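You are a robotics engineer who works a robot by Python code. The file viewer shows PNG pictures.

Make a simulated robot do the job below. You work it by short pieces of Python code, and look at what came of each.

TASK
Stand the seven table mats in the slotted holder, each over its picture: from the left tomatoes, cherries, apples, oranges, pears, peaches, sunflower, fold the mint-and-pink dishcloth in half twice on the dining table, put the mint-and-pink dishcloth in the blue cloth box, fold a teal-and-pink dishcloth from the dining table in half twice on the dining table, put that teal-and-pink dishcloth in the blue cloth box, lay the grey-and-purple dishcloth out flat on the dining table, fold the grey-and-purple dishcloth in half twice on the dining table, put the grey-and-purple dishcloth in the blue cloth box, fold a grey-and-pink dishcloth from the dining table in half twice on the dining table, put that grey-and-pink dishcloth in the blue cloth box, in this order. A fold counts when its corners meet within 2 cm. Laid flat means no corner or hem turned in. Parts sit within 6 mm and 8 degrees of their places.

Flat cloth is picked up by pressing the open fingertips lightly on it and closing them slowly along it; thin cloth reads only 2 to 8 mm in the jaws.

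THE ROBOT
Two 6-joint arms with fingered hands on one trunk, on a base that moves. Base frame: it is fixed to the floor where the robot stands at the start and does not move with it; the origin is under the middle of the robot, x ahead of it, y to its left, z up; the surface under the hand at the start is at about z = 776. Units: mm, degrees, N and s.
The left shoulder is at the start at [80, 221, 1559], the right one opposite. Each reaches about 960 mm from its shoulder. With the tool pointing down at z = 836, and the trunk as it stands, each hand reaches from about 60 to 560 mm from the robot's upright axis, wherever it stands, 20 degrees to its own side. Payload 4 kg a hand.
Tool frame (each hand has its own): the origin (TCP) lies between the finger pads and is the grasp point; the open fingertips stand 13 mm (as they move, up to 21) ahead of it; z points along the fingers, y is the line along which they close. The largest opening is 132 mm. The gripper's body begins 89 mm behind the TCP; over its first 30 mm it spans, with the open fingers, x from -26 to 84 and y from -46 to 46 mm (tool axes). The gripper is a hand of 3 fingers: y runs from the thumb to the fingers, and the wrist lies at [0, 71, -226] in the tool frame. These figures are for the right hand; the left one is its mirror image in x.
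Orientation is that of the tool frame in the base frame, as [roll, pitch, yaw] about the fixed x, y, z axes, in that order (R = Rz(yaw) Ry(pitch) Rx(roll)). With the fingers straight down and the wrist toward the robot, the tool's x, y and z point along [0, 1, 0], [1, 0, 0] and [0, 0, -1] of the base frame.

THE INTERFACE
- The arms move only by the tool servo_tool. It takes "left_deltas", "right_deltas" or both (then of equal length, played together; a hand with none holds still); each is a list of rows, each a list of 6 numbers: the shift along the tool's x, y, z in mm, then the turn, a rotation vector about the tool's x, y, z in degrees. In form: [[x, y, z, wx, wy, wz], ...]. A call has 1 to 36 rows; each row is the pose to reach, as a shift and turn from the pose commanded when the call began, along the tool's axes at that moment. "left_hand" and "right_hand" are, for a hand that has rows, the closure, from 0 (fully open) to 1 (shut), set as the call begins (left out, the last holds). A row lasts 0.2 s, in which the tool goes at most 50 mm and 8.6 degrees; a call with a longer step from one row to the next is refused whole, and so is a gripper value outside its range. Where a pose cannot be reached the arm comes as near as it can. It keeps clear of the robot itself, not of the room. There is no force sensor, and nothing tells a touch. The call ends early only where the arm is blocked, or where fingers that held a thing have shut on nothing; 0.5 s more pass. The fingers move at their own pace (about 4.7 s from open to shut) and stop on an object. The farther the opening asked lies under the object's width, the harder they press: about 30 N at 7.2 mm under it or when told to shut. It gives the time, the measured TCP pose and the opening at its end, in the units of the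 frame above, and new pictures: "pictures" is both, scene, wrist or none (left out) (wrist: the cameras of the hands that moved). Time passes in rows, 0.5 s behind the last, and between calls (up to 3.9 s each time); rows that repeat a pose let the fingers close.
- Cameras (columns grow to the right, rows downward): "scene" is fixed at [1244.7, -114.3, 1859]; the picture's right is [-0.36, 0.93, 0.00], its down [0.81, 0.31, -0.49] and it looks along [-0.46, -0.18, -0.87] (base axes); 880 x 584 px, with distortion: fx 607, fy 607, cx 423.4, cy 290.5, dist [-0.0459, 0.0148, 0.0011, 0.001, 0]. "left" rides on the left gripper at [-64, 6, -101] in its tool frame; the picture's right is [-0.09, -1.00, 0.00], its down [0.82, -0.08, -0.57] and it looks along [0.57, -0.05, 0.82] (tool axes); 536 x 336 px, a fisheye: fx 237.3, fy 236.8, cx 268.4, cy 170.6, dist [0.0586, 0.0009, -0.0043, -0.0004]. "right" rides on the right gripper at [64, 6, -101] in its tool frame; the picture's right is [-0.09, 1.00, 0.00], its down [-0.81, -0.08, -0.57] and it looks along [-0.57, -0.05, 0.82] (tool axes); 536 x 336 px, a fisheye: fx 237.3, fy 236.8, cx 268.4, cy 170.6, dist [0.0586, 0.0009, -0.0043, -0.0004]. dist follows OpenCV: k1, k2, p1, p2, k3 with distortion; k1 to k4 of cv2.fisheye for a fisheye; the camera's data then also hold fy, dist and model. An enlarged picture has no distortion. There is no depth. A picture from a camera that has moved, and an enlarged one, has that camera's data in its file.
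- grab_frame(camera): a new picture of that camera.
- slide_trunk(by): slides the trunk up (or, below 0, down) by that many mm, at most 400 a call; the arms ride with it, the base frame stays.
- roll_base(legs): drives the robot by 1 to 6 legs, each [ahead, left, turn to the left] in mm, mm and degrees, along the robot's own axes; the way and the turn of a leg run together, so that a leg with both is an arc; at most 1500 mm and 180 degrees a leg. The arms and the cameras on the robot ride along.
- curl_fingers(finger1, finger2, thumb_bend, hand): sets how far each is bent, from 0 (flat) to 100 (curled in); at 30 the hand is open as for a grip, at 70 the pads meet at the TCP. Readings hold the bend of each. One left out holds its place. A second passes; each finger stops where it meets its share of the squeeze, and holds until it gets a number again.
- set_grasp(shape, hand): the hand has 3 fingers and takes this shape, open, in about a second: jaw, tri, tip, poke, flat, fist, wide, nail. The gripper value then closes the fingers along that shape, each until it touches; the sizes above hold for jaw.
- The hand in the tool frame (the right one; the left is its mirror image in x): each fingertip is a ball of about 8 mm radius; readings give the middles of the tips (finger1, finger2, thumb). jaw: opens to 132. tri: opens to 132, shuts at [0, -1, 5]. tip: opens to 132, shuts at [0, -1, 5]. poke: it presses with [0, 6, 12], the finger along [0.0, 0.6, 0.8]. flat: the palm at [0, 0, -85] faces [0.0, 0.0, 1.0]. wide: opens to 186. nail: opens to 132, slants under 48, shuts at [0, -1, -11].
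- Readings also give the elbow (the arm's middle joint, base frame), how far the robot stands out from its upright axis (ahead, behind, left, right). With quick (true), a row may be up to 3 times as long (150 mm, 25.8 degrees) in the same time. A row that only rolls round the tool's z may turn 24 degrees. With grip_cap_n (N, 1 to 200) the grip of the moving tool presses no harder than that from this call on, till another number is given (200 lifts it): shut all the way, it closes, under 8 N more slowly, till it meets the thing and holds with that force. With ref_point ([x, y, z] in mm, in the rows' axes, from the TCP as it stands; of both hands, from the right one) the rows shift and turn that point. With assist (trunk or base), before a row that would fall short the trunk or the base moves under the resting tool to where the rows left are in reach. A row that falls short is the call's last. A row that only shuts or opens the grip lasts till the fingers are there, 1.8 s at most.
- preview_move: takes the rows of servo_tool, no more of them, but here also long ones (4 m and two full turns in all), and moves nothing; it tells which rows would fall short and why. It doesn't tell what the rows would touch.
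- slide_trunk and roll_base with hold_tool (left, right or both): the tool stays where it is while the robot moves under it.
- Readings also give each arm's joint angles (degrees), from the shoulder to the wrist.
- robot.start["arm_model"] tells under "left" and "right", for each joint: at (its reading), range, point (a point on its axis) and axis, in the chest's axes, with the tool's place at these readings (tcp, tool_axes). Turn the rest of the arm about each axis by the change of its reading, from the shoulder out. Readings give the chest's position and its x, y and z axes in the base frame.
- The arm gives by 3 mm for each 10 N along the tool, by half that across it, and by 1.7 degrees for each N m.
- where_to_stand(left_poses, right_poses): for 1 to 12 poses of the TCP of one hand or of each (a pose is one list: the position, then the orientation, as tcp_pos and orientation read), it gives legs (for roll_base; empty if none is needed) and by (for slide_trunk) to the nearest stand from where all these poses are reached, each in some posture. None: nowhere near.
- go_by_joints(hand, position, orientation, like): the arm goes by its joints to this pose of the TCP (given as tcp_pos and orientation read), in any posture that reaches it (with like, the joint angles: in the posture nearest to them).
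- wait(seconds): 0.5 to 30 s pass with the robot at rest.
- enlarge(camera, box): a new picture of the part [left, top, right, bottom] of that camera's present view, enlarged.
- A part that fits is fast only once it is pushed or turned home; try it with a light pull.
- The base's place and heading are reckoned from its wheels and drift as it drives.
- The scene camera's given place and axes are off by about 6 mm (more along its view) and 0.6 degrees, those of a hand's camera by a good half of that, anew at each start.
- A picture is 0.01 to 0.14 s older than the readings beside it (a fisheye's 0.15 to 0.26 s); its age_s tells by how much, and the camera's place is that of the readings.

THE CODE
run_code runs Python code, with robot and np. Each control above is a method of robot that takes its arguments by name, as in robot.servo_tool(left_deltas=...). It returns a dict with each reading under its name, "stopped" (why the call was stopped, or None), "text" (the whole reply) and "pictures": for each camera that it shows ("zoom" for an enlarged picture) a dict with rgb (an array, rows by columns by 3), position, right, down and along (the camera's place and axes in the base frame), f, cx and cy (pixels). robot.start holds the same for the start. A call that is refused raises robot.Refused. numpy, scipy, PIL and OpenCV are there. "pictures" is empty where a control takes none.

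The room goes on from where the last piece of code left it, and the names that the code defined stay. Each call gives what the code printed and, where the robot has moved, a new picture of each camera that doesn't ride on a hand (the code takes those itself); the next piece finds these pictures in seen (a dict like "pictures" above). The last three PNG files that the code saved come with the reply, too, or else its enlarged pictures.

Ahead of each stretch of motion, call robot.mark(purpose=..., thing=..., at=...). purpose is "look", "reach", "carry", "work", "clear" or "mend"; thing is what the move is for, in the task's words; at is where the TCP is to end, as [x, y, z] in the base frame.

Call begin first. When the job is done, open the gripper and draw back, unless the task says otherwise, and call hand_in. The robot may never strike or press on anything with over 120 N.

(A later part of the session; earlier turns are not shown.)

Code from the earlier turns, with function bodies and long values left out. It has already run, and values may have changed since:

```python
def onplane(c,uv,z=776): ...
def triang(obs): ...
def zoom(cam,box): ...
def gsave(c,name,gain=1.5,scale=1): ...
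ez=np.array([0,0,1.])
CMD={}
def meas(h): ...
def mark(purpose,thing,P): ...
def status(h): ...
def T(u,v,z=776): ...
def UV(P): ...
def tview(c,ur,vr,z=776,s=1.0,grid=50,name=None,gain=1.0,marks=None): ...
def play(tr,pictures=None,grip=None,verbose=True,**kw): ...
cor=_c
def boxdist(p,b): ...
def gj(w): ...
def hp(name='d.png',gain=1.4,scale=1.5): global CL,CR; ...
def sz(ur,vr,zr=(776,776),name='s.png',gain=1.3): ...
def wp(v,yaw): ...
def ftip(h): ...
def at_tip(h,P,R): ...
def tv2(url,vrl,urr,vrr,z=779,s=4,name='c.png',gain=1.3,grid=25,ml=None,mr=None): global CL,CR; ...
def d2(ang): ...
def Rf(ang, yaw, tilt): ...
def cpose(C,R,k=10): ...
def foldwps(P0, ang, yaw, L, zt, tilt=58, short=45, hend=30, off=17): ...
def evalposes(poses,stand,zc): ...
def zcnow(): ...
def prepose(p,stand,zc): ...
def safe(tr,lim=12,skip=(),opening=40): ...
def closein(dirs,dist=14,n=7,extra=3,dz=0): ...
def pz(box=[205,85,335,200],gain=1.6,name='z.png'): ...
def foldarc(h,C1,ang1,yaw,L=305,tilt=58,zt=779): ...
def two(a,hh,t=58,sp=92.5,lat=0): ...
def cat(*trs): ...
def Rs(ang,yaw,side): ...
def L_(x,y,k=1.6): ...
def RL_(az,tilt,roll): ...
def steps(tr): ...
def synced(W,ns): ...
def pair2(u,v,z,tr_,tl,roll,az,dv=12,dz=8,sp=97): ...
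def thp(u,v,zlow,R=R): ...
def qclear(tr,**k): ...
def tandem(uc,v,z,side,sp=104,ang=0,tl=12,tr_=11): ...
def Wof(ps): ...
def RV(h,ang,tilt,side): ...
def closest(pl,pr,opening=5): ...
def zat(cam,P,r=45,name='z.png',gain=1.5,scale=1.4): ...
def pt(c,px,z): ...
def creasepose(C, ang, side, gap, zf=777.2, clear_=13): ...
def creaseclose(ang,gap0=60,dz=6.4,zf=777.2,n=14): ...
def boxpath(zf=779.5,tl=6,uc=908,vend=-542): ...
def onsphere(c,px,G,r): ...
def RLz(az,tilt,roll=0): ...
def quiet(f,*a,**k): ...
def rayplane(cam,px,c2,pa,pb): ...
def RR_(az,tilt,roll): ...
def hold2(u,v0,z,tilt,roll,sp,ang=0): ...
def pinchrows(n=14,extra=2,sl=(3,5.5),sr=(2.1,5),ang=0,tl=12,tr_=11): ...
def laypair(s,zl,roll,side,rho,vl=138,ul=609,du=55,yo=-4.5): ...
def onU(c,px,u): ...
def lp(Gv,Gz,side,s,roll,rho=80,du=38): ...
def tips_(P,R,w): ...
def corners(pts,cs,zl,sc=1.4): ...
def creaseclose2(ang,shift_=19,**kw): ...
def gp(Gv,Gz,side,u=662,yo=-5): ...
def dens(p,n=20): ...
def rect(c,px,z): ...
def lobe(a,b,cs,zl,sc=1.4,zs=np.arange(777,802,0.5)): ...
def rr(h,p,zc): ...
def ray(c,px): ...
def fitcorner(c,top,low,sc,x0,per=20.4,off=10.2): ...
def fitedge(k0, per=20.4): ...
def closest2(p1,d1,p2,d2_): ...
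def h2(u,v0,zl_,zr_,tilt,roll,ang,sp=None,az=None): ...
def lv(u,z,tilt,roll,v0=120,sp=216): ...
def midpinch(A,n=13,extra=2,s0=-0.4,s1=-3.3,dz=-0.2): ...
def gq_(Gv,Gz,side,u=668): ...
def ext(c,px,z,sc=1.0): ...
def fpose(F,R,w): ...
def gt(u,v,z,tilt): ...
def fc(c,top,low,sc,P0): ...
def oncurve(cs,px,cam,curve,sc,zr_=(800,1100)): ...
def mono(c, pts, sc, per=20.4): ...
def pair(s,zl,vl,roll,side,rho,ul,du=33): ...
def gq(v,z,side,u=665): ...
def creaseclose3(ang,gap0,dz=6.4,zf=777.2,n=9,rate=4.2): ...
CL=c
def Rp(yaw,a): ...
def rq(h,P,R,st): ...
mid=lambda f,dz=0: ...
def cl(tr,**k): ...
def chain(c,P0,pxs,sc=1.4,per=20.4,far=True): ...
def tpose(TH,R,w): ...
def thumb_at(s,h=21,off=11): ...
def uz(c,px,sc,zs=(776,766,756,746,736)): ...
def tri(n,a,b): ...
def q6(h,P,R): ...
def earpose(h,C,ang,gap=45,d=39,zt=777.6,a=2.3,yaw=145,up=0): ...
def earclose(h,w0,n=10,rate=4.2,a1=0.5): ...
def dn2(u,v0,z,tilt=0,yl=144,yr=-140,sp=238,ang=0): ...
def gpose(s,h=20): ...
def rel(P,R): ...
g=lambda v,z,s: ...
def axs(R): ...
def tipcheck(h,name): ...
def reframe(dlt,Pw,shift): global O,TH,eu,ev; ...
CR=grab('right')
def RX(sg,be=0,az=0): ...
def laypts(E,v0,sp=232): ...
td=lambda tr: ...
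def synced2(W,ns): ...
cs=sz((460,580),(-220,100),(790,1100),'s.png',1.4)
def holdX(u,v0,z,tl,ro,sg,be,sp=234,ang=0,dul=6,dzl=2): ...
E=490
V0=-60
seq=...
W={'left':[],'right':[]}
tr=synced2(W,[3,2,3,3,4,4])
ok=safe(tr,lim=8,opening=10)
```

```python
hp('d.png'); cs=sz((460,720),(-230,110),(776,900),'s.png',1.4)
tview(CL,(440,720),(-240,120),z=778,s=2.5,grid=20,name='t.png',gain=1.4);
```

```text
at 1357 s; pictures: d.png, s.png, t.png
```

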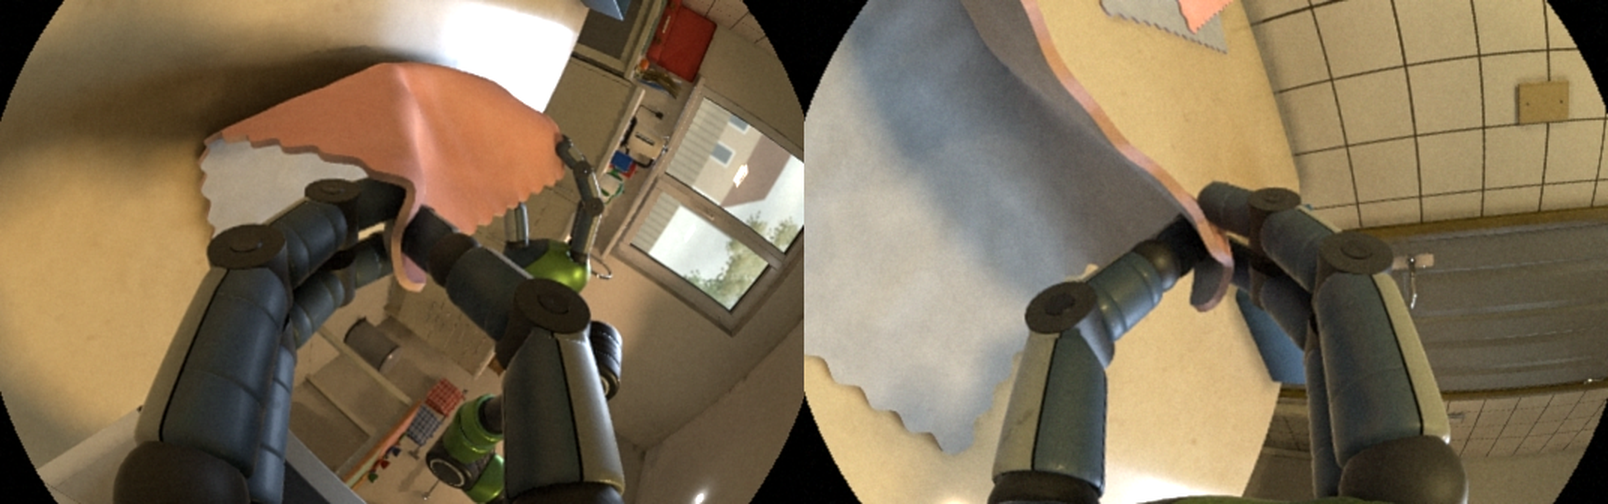

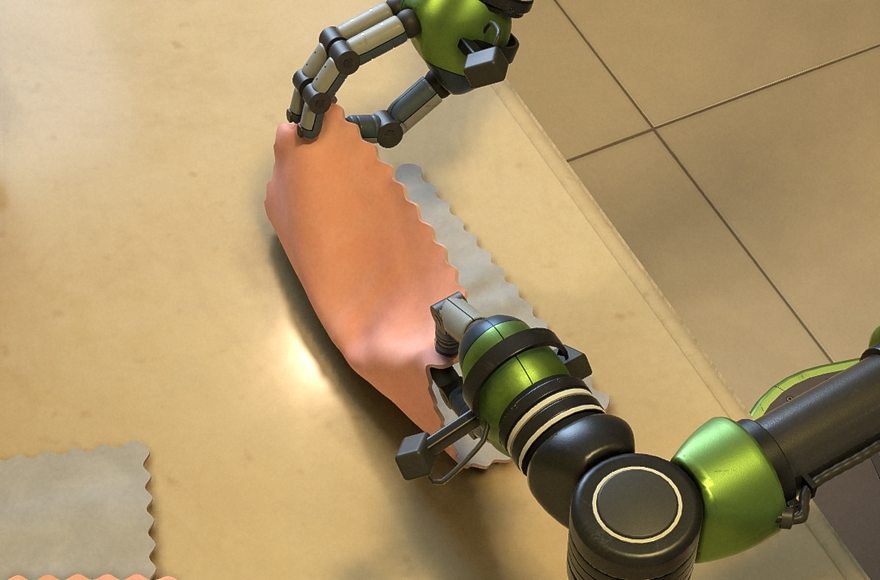

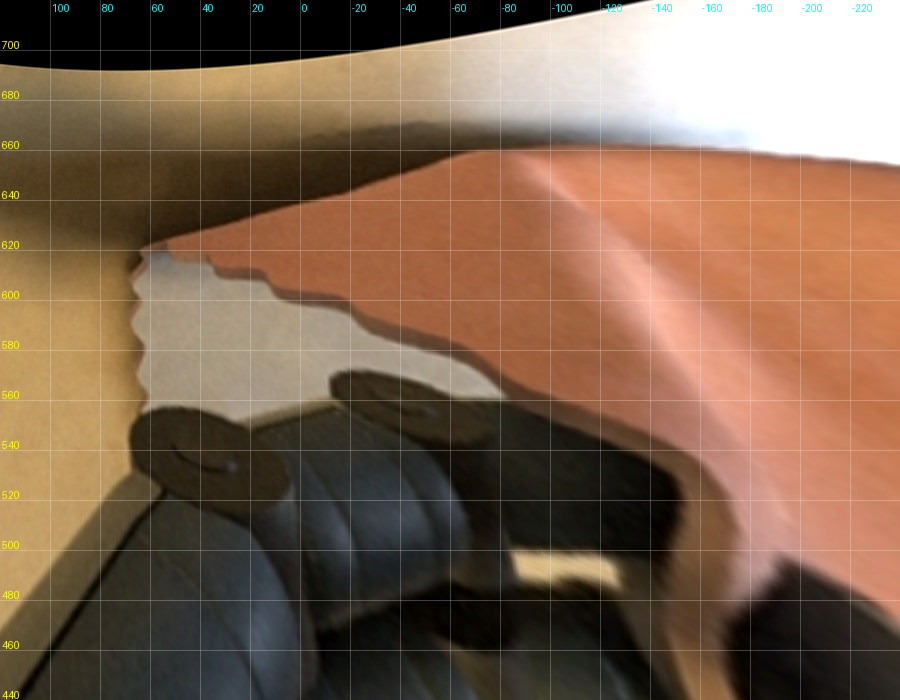

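```python
tview(cs,(470,680),(-240,100),z=778.5,s=3,grid=20,name='s.png',gain=1.3)
tview(CR,(470,680),(-240,100),z=778.5,s=3,grid=20,name='t.png',gain=1.3)
tipcheck('right','a.png');
```

```text
at 1357 s; pictures: s.png, t.png, a.png
```

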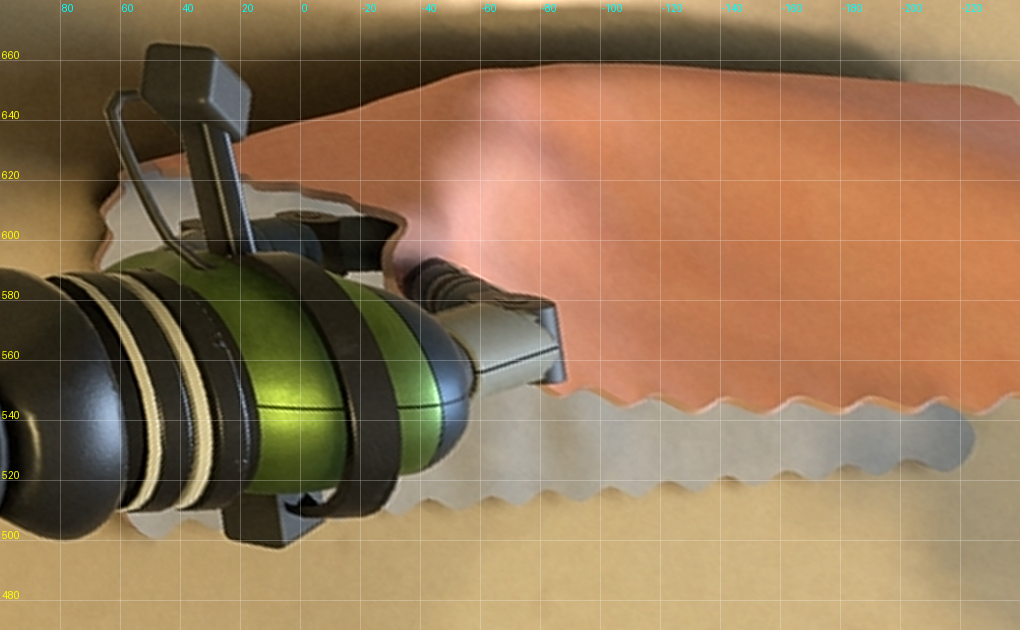

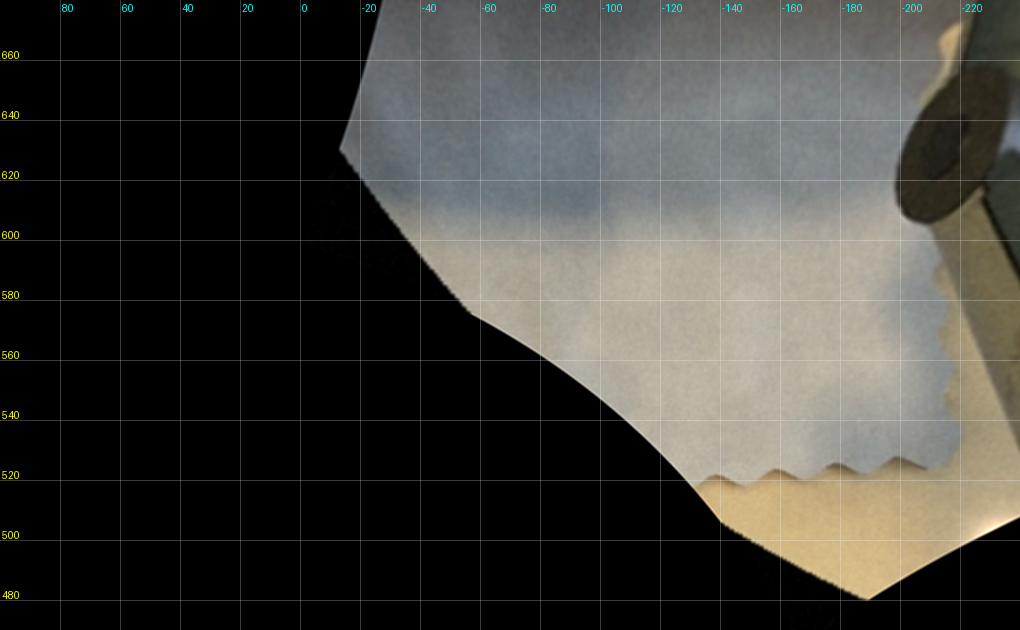

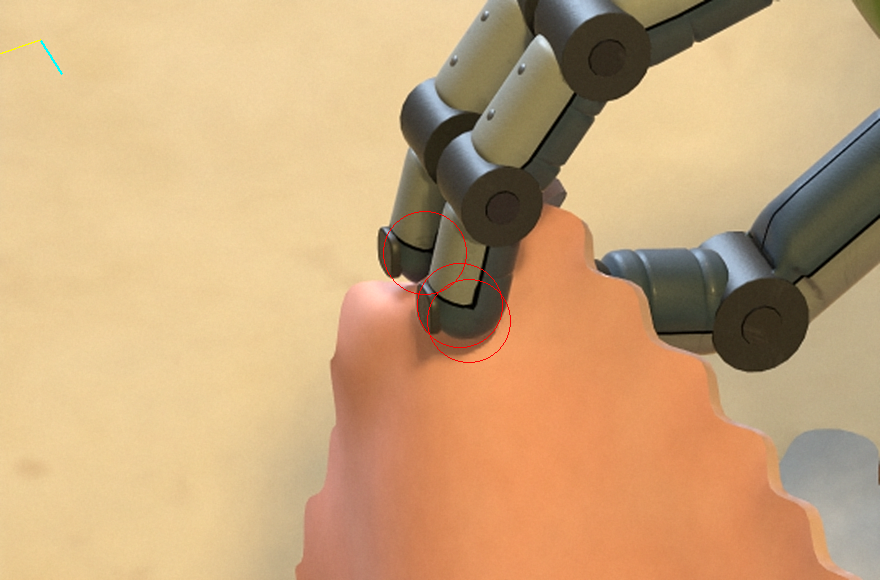

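```python
Cc=T(512.3,-82.3,0); A1=4.6
def layX(du,z,tl,ro,sg,be,dv=0,dul=5,dzl=0,sp=235.5):
    p=UV(Cc+d2(A1)*du+d2(A1+90)*dv); a,b=holdX(p[0],p[1],z,tl,ro,sg,be,sp=sp,ang=A1,dul=dul,dzl=dzl)
    return (a[0],RX(sg,be,A1)),b
seq=[(143,882,68,72,50,4),(116,858,66,70,47,0),(76,834,64,68,44,-2)]
W={'left':[layX(*s)[0] for s in seq],'right':[layX(*s)[1] for s in seq]}
tr=synced2(W,[4,4,4]); ok=safe(tr,lim=5,opening=10); print(steps(tr),td(tr),ok)
fin=layX(25,811,62,66,42,-3); print(cl({'left':[fin[0]],'right':[fin[1]]},opening=24),tips_(*fin[0],24))
if ok:
    mark('work','grey-and-pink dishcloth',fin[1][0])
    play(tr); status('left'); status('right')
```

```text
clear: {'mats left': 47, 'table left': 40, 'table right': 29}
(np.float64(17.33099896327171), np.float64(1.329791737462628)) [230, 231, 231, 232, 232, 232, 232, 232, 232, 232, 232, 232] True
{'col left': np.float64(138.99703532501957), 'mats left': np.float64(72.96875150399015), 'box left': np.float64(489.99952279621647), 'table left': np.float64(18.182890522107982), 'wall left': np.float64(672.2205819063879), 'col right': np.float64(97.30055395354711), 'mats right': np.float64(504.223152323916), 'box right': np.float64(300.5789931050567), 'table right': np.float64(8.453295125297814), 'wall right': np.float64(712.174443837019), 'arms': np.float64(154.51708645792698)} [array([520.8,  48.1, 793.3]), array([544.7,  50. , 794.6]), array([533.6,  19.2, 822.1])]
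left at [583.82  40.29 834.3 ] err [ 0.22 -1.28  0.3 ] ang [ 0.19 -0.05 -0.2 ] w 0.0 t 1360.0
right at [ 596.78 -194.43  834.4 ] err [-0.72 -0.86  0.4 ] ang [-0.31 -0.23 -0.08] w 0.0 t 1360.0
left tips [[-12.0, 4.0, 6.8], [12.4, 4.7, 6.3], [0.3, -7.4, 4.6]] low z [819.04 818.1  827.15] bend [71.0, 71.0, 70.0]
right tips [[12.4, 5.3, 5.8], [-11.6, 4.1, 5.9], [0.3, -6.2, 5.7]] low z [832.45 823.39 817.84] bend [71.0, 71.0, 70.0]
at 1360 s; pictures: scene
```

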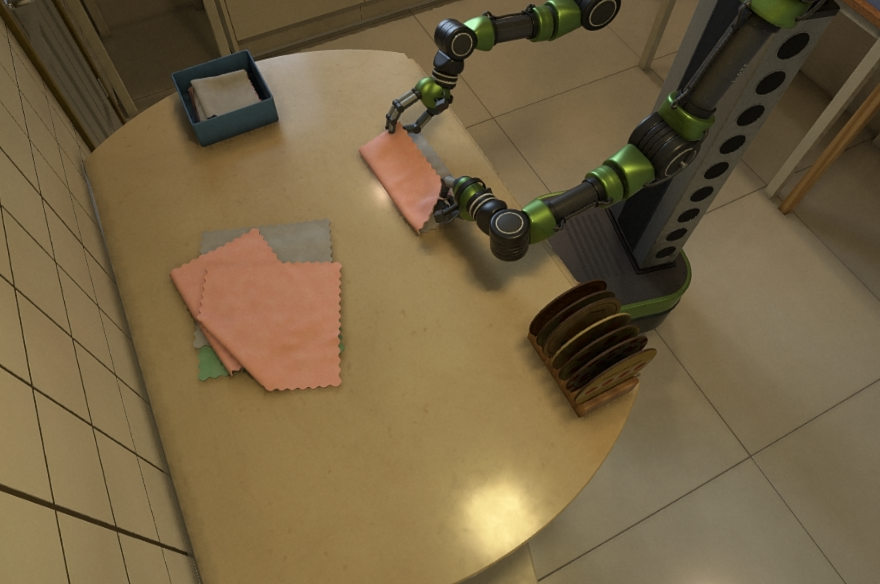

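```python
hp('d.png'); cs=sz((480,700),(-240,90),(776,850),'s.png',1.4)
tview(CL,(520,700),(-40,120),z=781,s=4,grid=20,name='t.png',gain=1.4);
```

```text
at 1360 s; pictures: d.png, s.png, t.png
```

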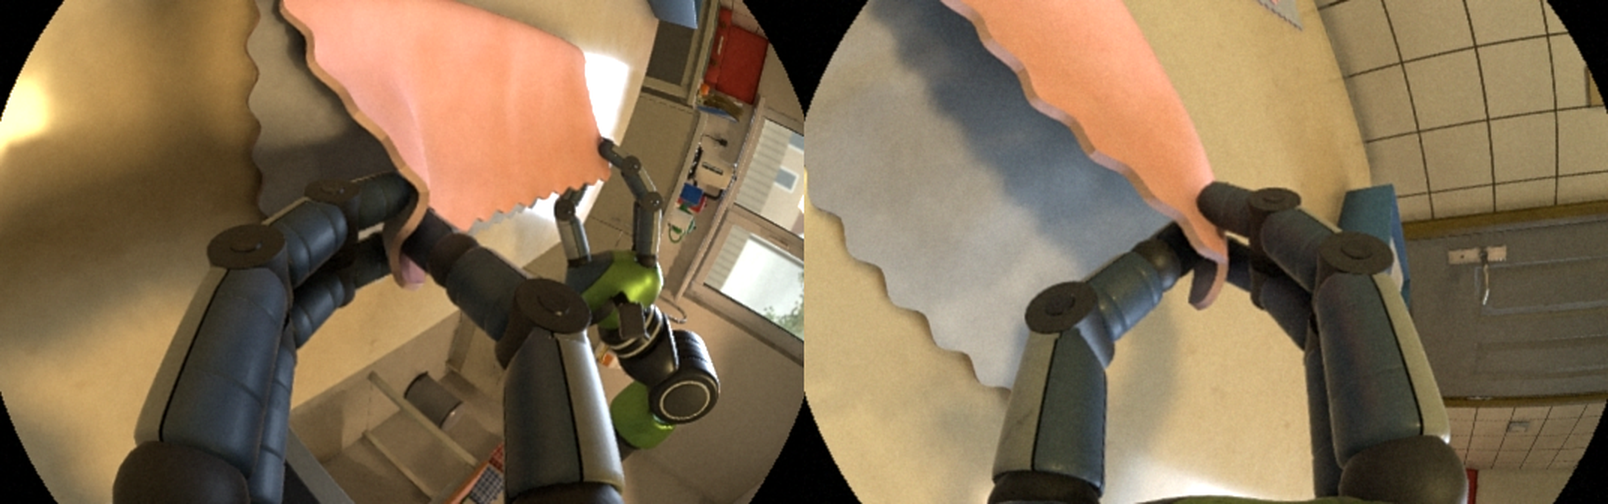

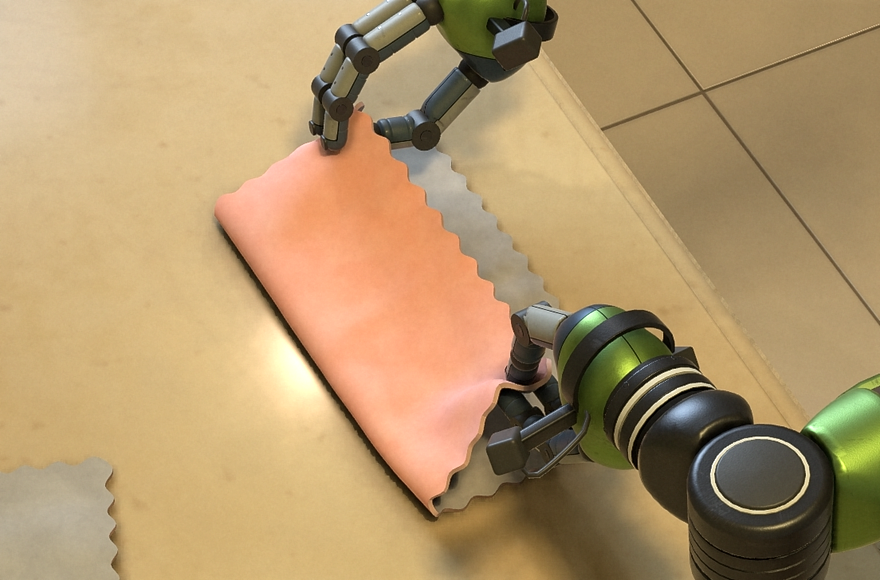

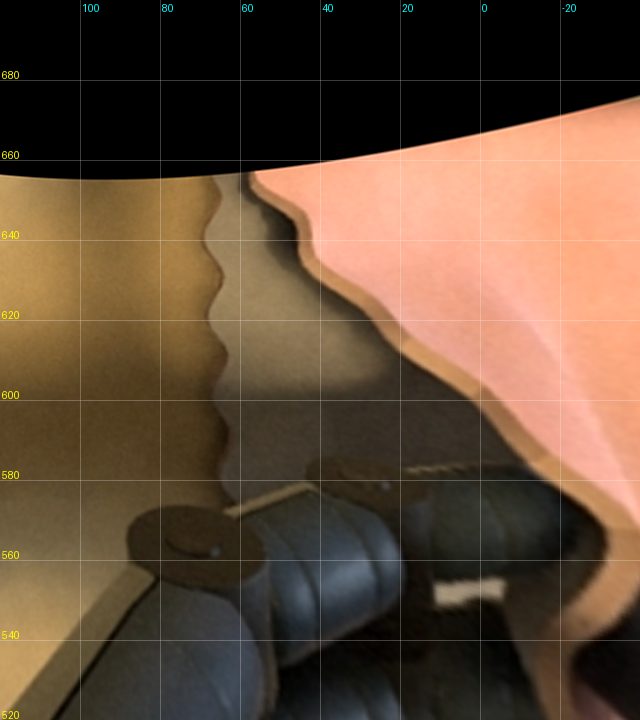

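```python
seq=[(50,820,63,67,43,2),(30,812,62,66,42,4)]
W={'left':[layX(*s)[0] for s in seq],'right':[layX(*s)[1] for s in seq]}
tr=synced2(W,[3,3]); ok=safe(tr,lim=5,opening=10); print(steps(tr),td(tr),ok)
if ok: play(tr); status('left'); status('right')
hp('d.png'); cs=sz((490,680),(-240,90),(776,830),'s.png',1.4)
c2=sz((500,660),(20,80),(776,820),'a.png',1.5)
```

```text
clear: {'table left': 20, 'table right': 9}
(np.float64(10.80498016000793), np.float64(1.446337849707862)) [232, 232, 232, 232, 232, 232] True
left at [538.1   36.99 812.2 ] err [ 0.36 -0.89  0.2 ] ang [-0.09 -0.13  0.01] w 0.0 t 1361.9
right at [ 551.12 -197.95  812.2 ] err [-0.53 -0.69  0.2 ] ang [-0.17  0.05 -0.08] w 0.0 t 1361.9
left tips [[-12.0, 4.0, 6.8], [12.4, 4.7, 6.3], [0.3, -7.4, 4.6]] low z [795.67 797.23 804.74] bend [71.0, 71.0, 70.0]
right tips [[12.4, 5.3, 5.8], [-11.6, 4.1, 5.9], [0.3, -6.2, 5.7]] low z [810.22 800.6  795.63] bend [71.0, 71.0, 70.0]
at 1362 s; pictures: scene, d.png, s.png, a.png
```

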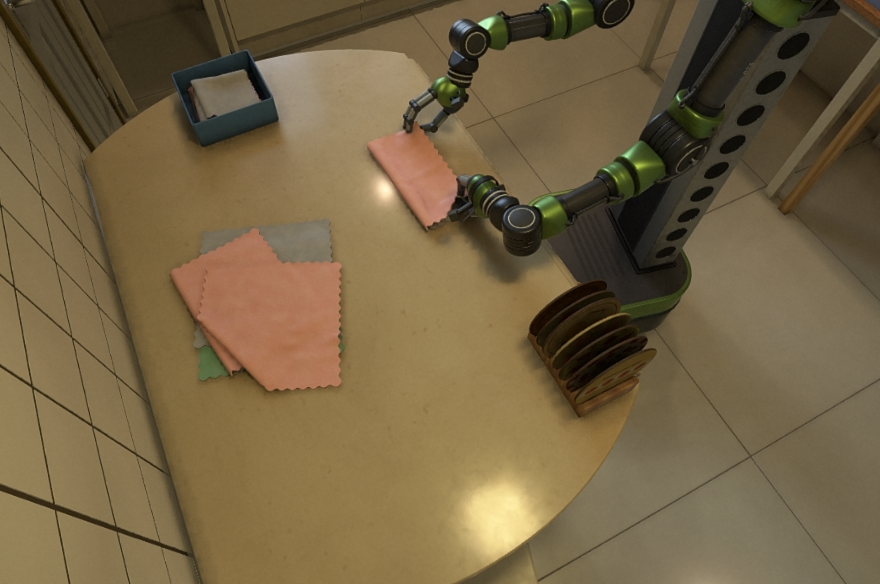

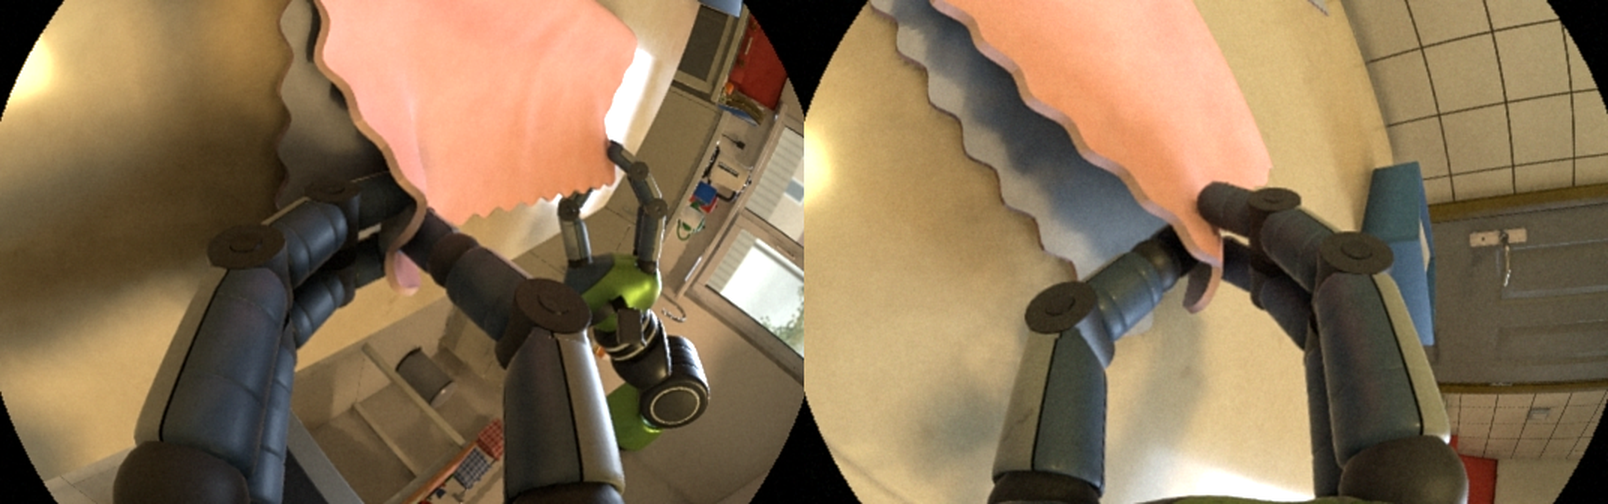

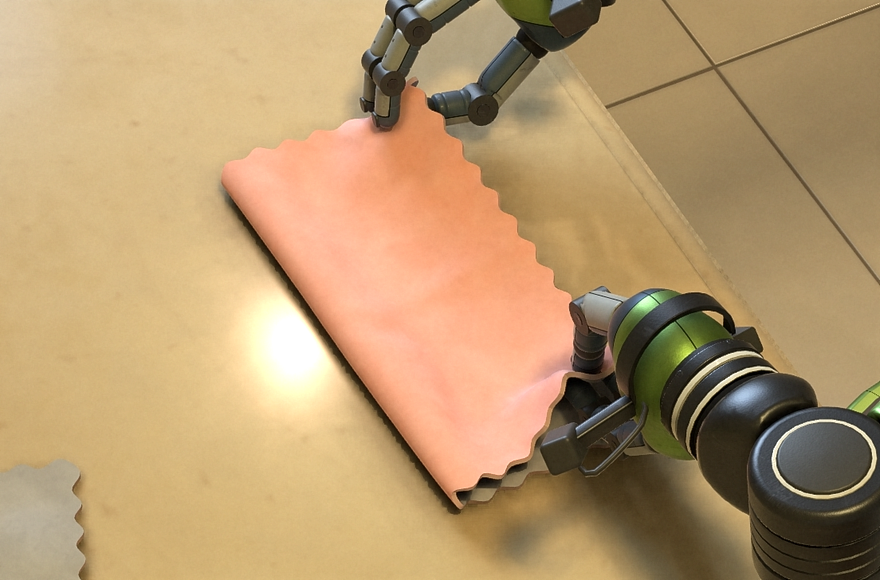

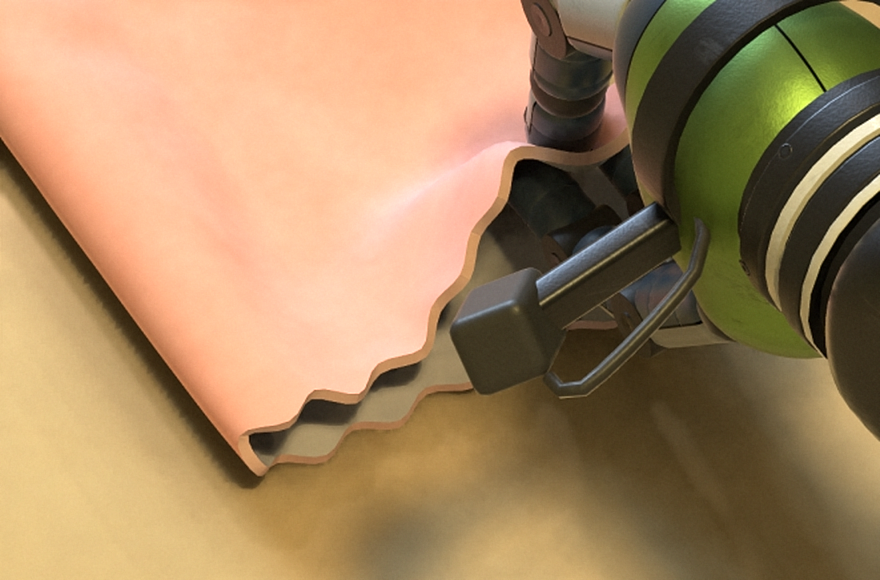

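```python
for p,z in [((262,477),778),((325,463),778),((400,429),778),((475,390),778),((610,329),778),((275,430),789),((355,402),786),((425,355),786)]:
    print(p,UV(np.ravel(onplane(c2,np.array(p,float),z))).round(1))
tview(CR,(500,680),(-260,-150),z=778.5,s=5,grid=20,name='t.png',gain=1.5)
tview(CL,(500,680),(0,110),z=778.5,s=5,grid=20,name='b.png',gain=1.8)
c3=sz((520,680),(-235,-190),(776,815),'a.png',1.3)
```

```text
(262, 477) [635.6  65.6 778. ]
(325, 463) [620.5  68.6 778. ]
(400, 429) [600.2  67.7 778. ]
(475, 390) [579.1  65.5 778. ]
(610, 329) [541.9  63.8 778. ]
(275, 430) [630.5  62.  789. ]
(355, 402) [609.   61.2 786. ]
(425, 355) [588.   56.3 786. ]
at 1362 s; pictures: t.png, b.png, a.png
```

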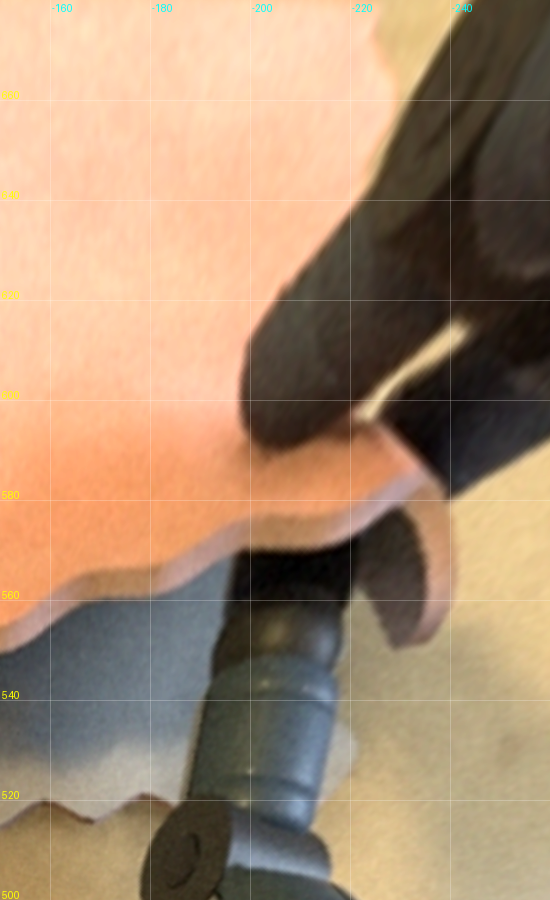

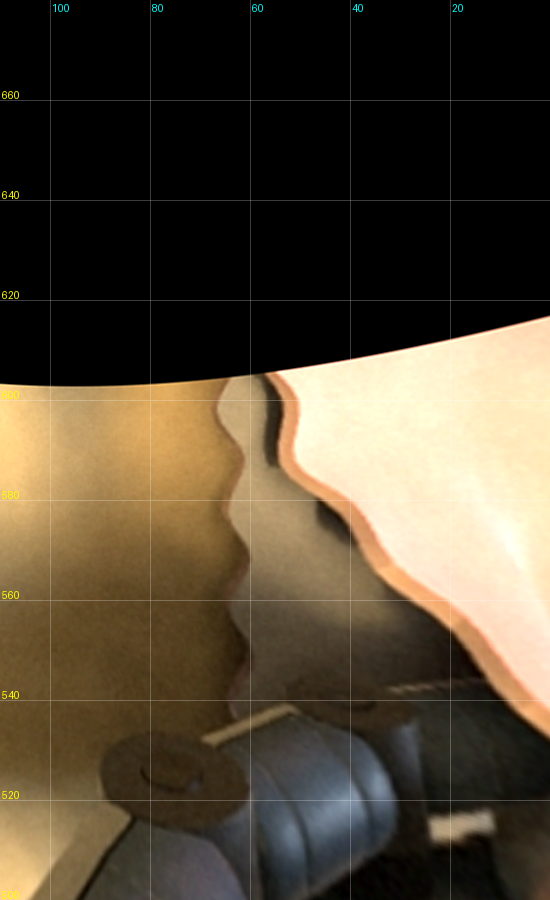

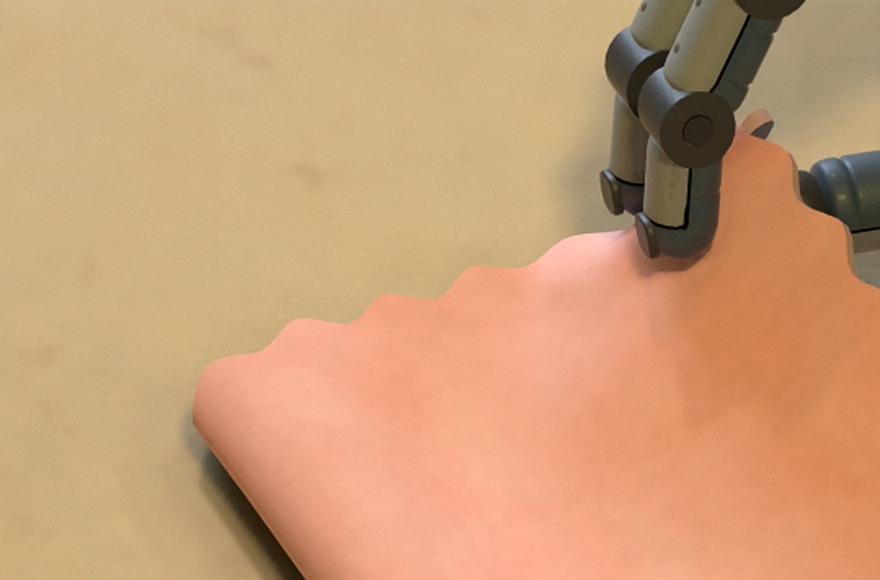

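```python
z=zoom('right',[0,0,230,230]); gsave(z,'a.png',1.5,1.6); zr=cor(z,'right')
tview(CR,(470,570),(-240,80),z=778.5,s=3.5,grid=20,name='t.png',gain=1.5);
```

```text
at 1362 s; pictures: a.png, t.png
```

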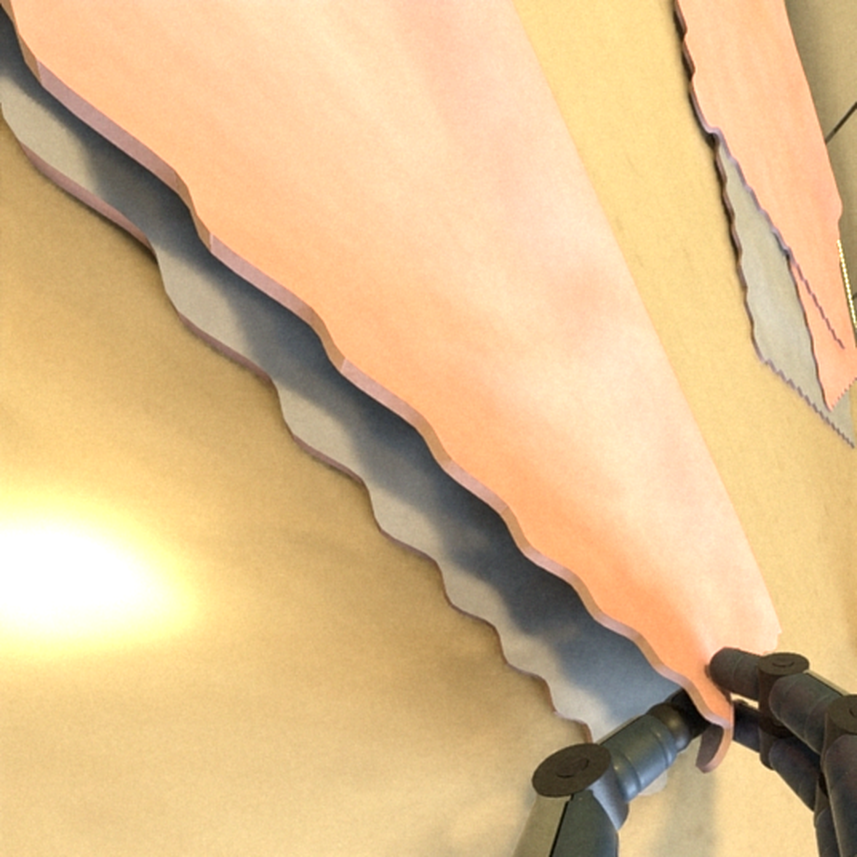

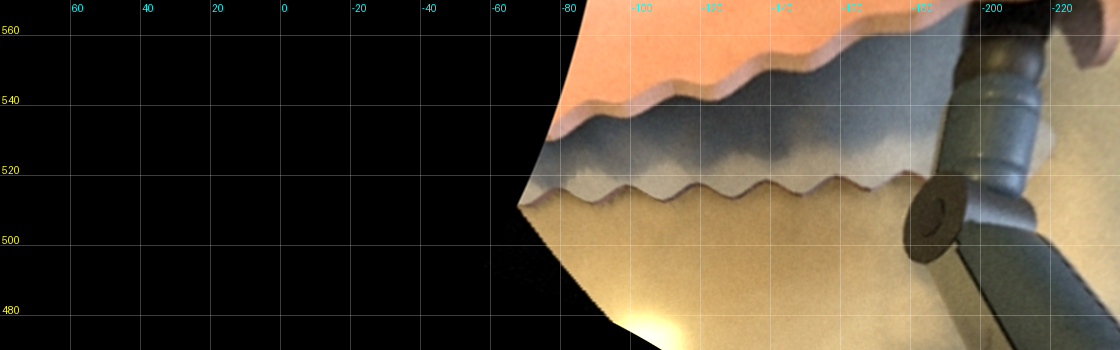

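```python
for p,z in [((215,361),790),((300,319),788),((390,295),786),((475,267),789),((575,235),800)]:
    print(p,[UV(np.ravel(onplane(c3,np.array(p,float),zz))).round(1).tolist() for zz in (z-3,z,z+3)])
print(UV(np.ravel(onplane(c3,np.array((193,425.)),782))), UV(np.ravel(onplane(c3,np.array((305,578.)),782))))
```

```text
(215, 361) [[649.3, -224.6, 787.0], [650.2, -221.9, 790.0], [651.2, -219.1, 793.0]]
(300, 319) [[627.9, -229.4, 785.0], [628.9, -226.6, 788.0], [630.0, -223.9, 791.0]]
(390, 295) [[607.5, -229.0, 783.0], [608.6, -226.3, 786.0], [609.7, -223.6, 789.0]]
(475, 267) [[589.3, -225.7, 786.0], [590.4, -222.9, 789.0], [591.5, -220.2, 792.0]]
(575, 235) [[570.9, -214.6, 797.0], [572.1, -211.9, 800.0], [573.3, -209.1, 803.0]]
[ 659.   -214.81  782.  ] [ 655.36 -166.33  782.  ]
at 1362 s; pictures: none, as the robot has not moved
```

```python
Cc=T(514,-76.8,0); A1=2.3
seq=[(74,834,64,68,44,2),(52,821,63,67,43,3),(34,812,62,66,42,4)]
W={'left':[layX(*s,dul=6,sp=236.5)[0] for s in seq],'right':[layX(*s,dul=6,sp=236.5)[1] for s in seq]}
tr=synced2(W,[4,3,3]); ok=safe(tr,lim=5,opening=10); print(steps(tr),td(tr),ok)
if ok:
    mark('work','grey-and-pink dishcloth',W['right'][-1][0]); play(tr); status('left'); status('right')
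hp('d.png'); c2=sz((500,660),(20,80),(776,820),'a.png',1.5); c3=sz((520,680),(-235,-190),(776,815),'b.png',1.3)
```

```text
clear: {'table left': 20, 'table right': 9}
(np.float64(23.96634957640765), np.float64(1.107652389636991)) [232, 233, 233, 233, 233, 233, 233, 233, 233, 233] True
left at [549.43  42.47 811.8 ] err [ 0.21 -0.49 -0.2 ] ang [0.09 0.01 0.16] w 0.0 t 1364.5
right at [ 552.7  -194.53  812.1 ] err [-0.02 -0.94  0.1 ] ang [-0.14 -0.07  0.1 ] w 0.0 t 1364.5
left tips [[-12.0, 4.0, 6.8], [12.4, 4.7, 6.3], [0.3, -7.4, 4.6]] low z [795.27 796.84 804.36] bend [71.0, 71.0, 70.0]
right tips [[12.4, 5.3, 5.8], [-11.6, 4.1, 5.9], [0.3, -6.2, 5.7]] low z [810.13 800.47 795.54] bend [71.0, 71.0, 70.0]
at 1365 s; pictures: scene, d.png, a.png, b.png
```

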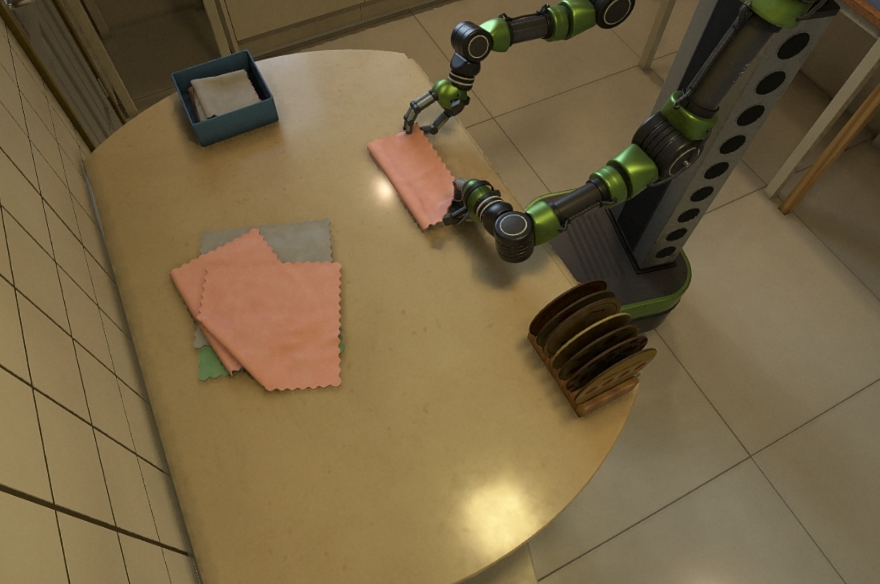

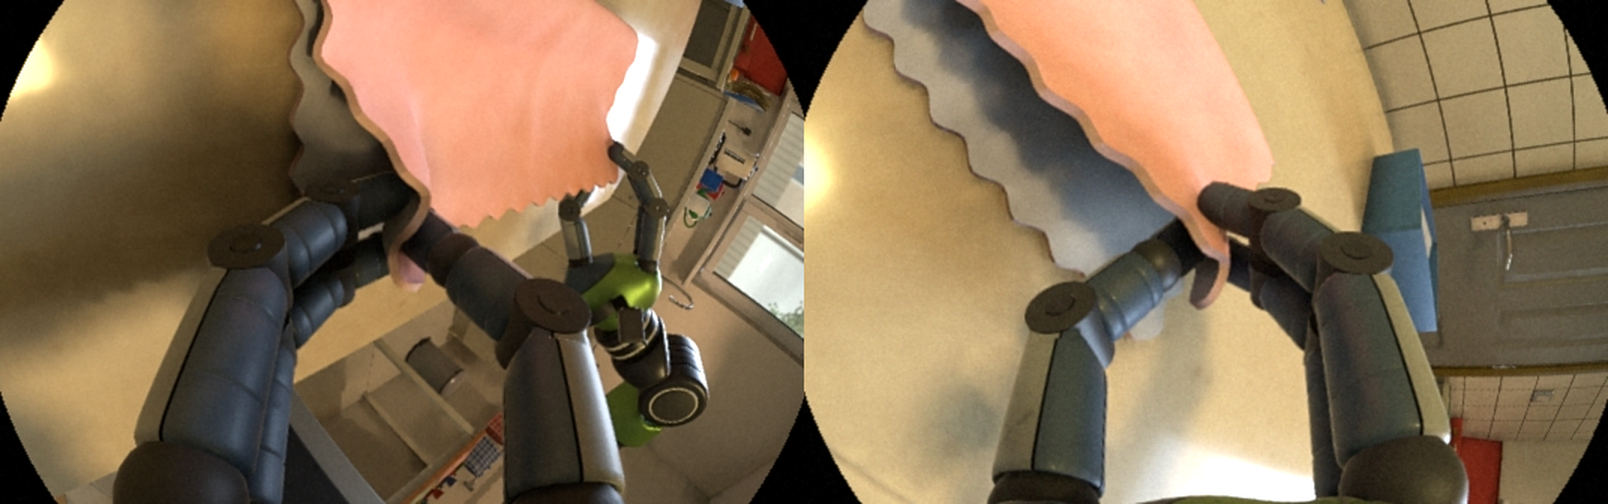

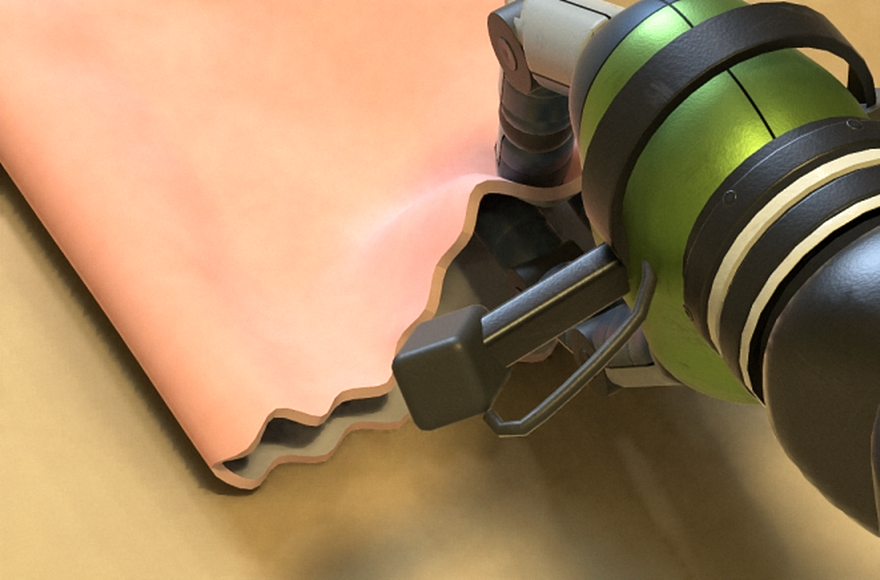

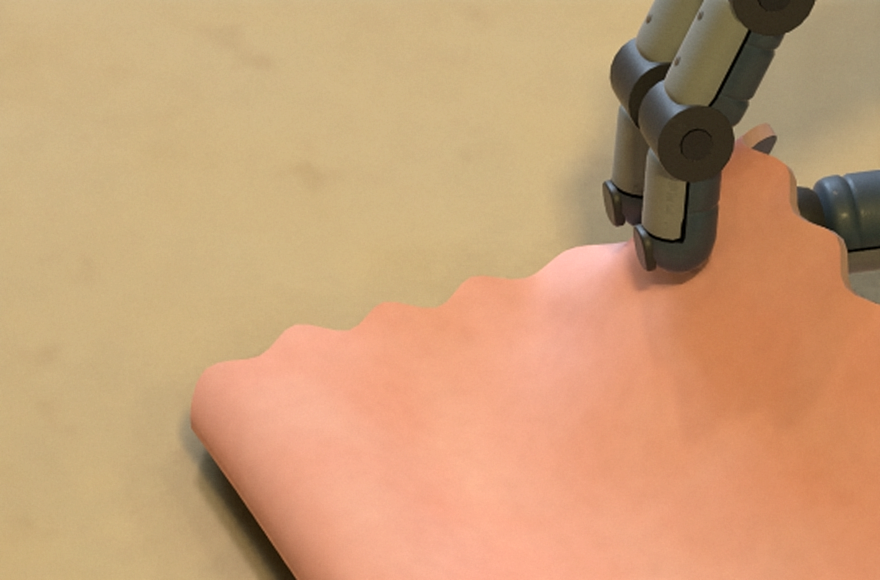

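```python
PL,RL0=CMD['left']; PR,RR0=CMD['right']; b=d2(A1+90); f=d2(A1)
rl=[(PL+ez*(0.7*(i+1)),RL0) for i in range(4)]+[(PL+b*9-f*4+ez*3,RL0),(PL+b*20-f*9+ez*4,RL0),(PL+b*32-f*14+ez*6,RL0),(PL+b*45-f*20+ez*16,RL0),(PL+b*54-f*26+ez*32,RL0)]
tr={'left':rl,'right':rel(PR,RR0)}
print(safe(tr,lim=3,opening=24),{k:round(v) for k,v in cl(tr,opening=24).items() if v<60})
mark('clear','grey-and-pink dishcloth',tr['right'][-1][0])
play(tr,grip={'left':gj(22),'right':gj(22)}); status('left'); status('right')
```

```text
clear: {'mats left': 13, 'table left': 19, 'table right': 10}
True {'mats left': 13, 'table left': 20, 'table right': 10}
left at [520.92  94.77 843.8 ] err [-0.16 -1.1  -0.2 ] ang [ 0.1  -0.06  0.08] w 21.4 t 1367.6
right at [ 494.14 -194.29  843.7 ] err [-0.58 -0.7  -0.3 ] ang [-0.08 -0.15  0.15] w 24.5 t 1367.6
left tips [[-12.2, 18.6, 4.2], [11.6, 19.8, 5.7], [-0.2, -20.2, 4.5]] low z [819.42 819.13 844.97] bend [63.0, 63.0, 64.0]
right tips [[11.6, 19.9, 3.9], [-11.9, 19.3, 5.2], [-0.2, -20.3, 3.4]] low z [854.09 844.54 816.66] bend [63.0, 63.0, 62.0]
at 1368 s; pictures: scene
```

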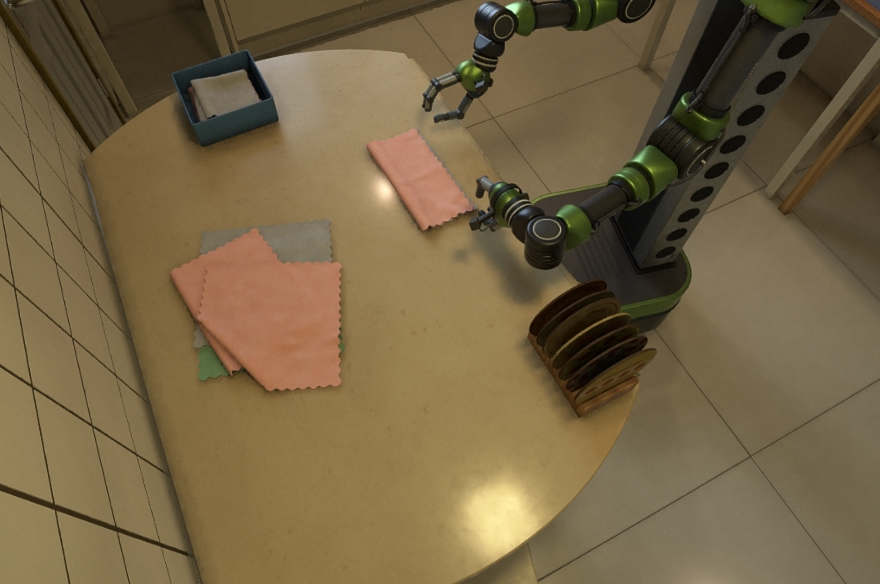

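```python
hp('d.png'); cs=sz((490,680),(-240,90),(776,800),'s.png',1.3)
tview(cs,(480,690),(-245,90),z=782,s=3,grid=20,name='t.png',gain=1.3);
```

```text
at 1368 s; pictures: d.png, s.png, t.png
```

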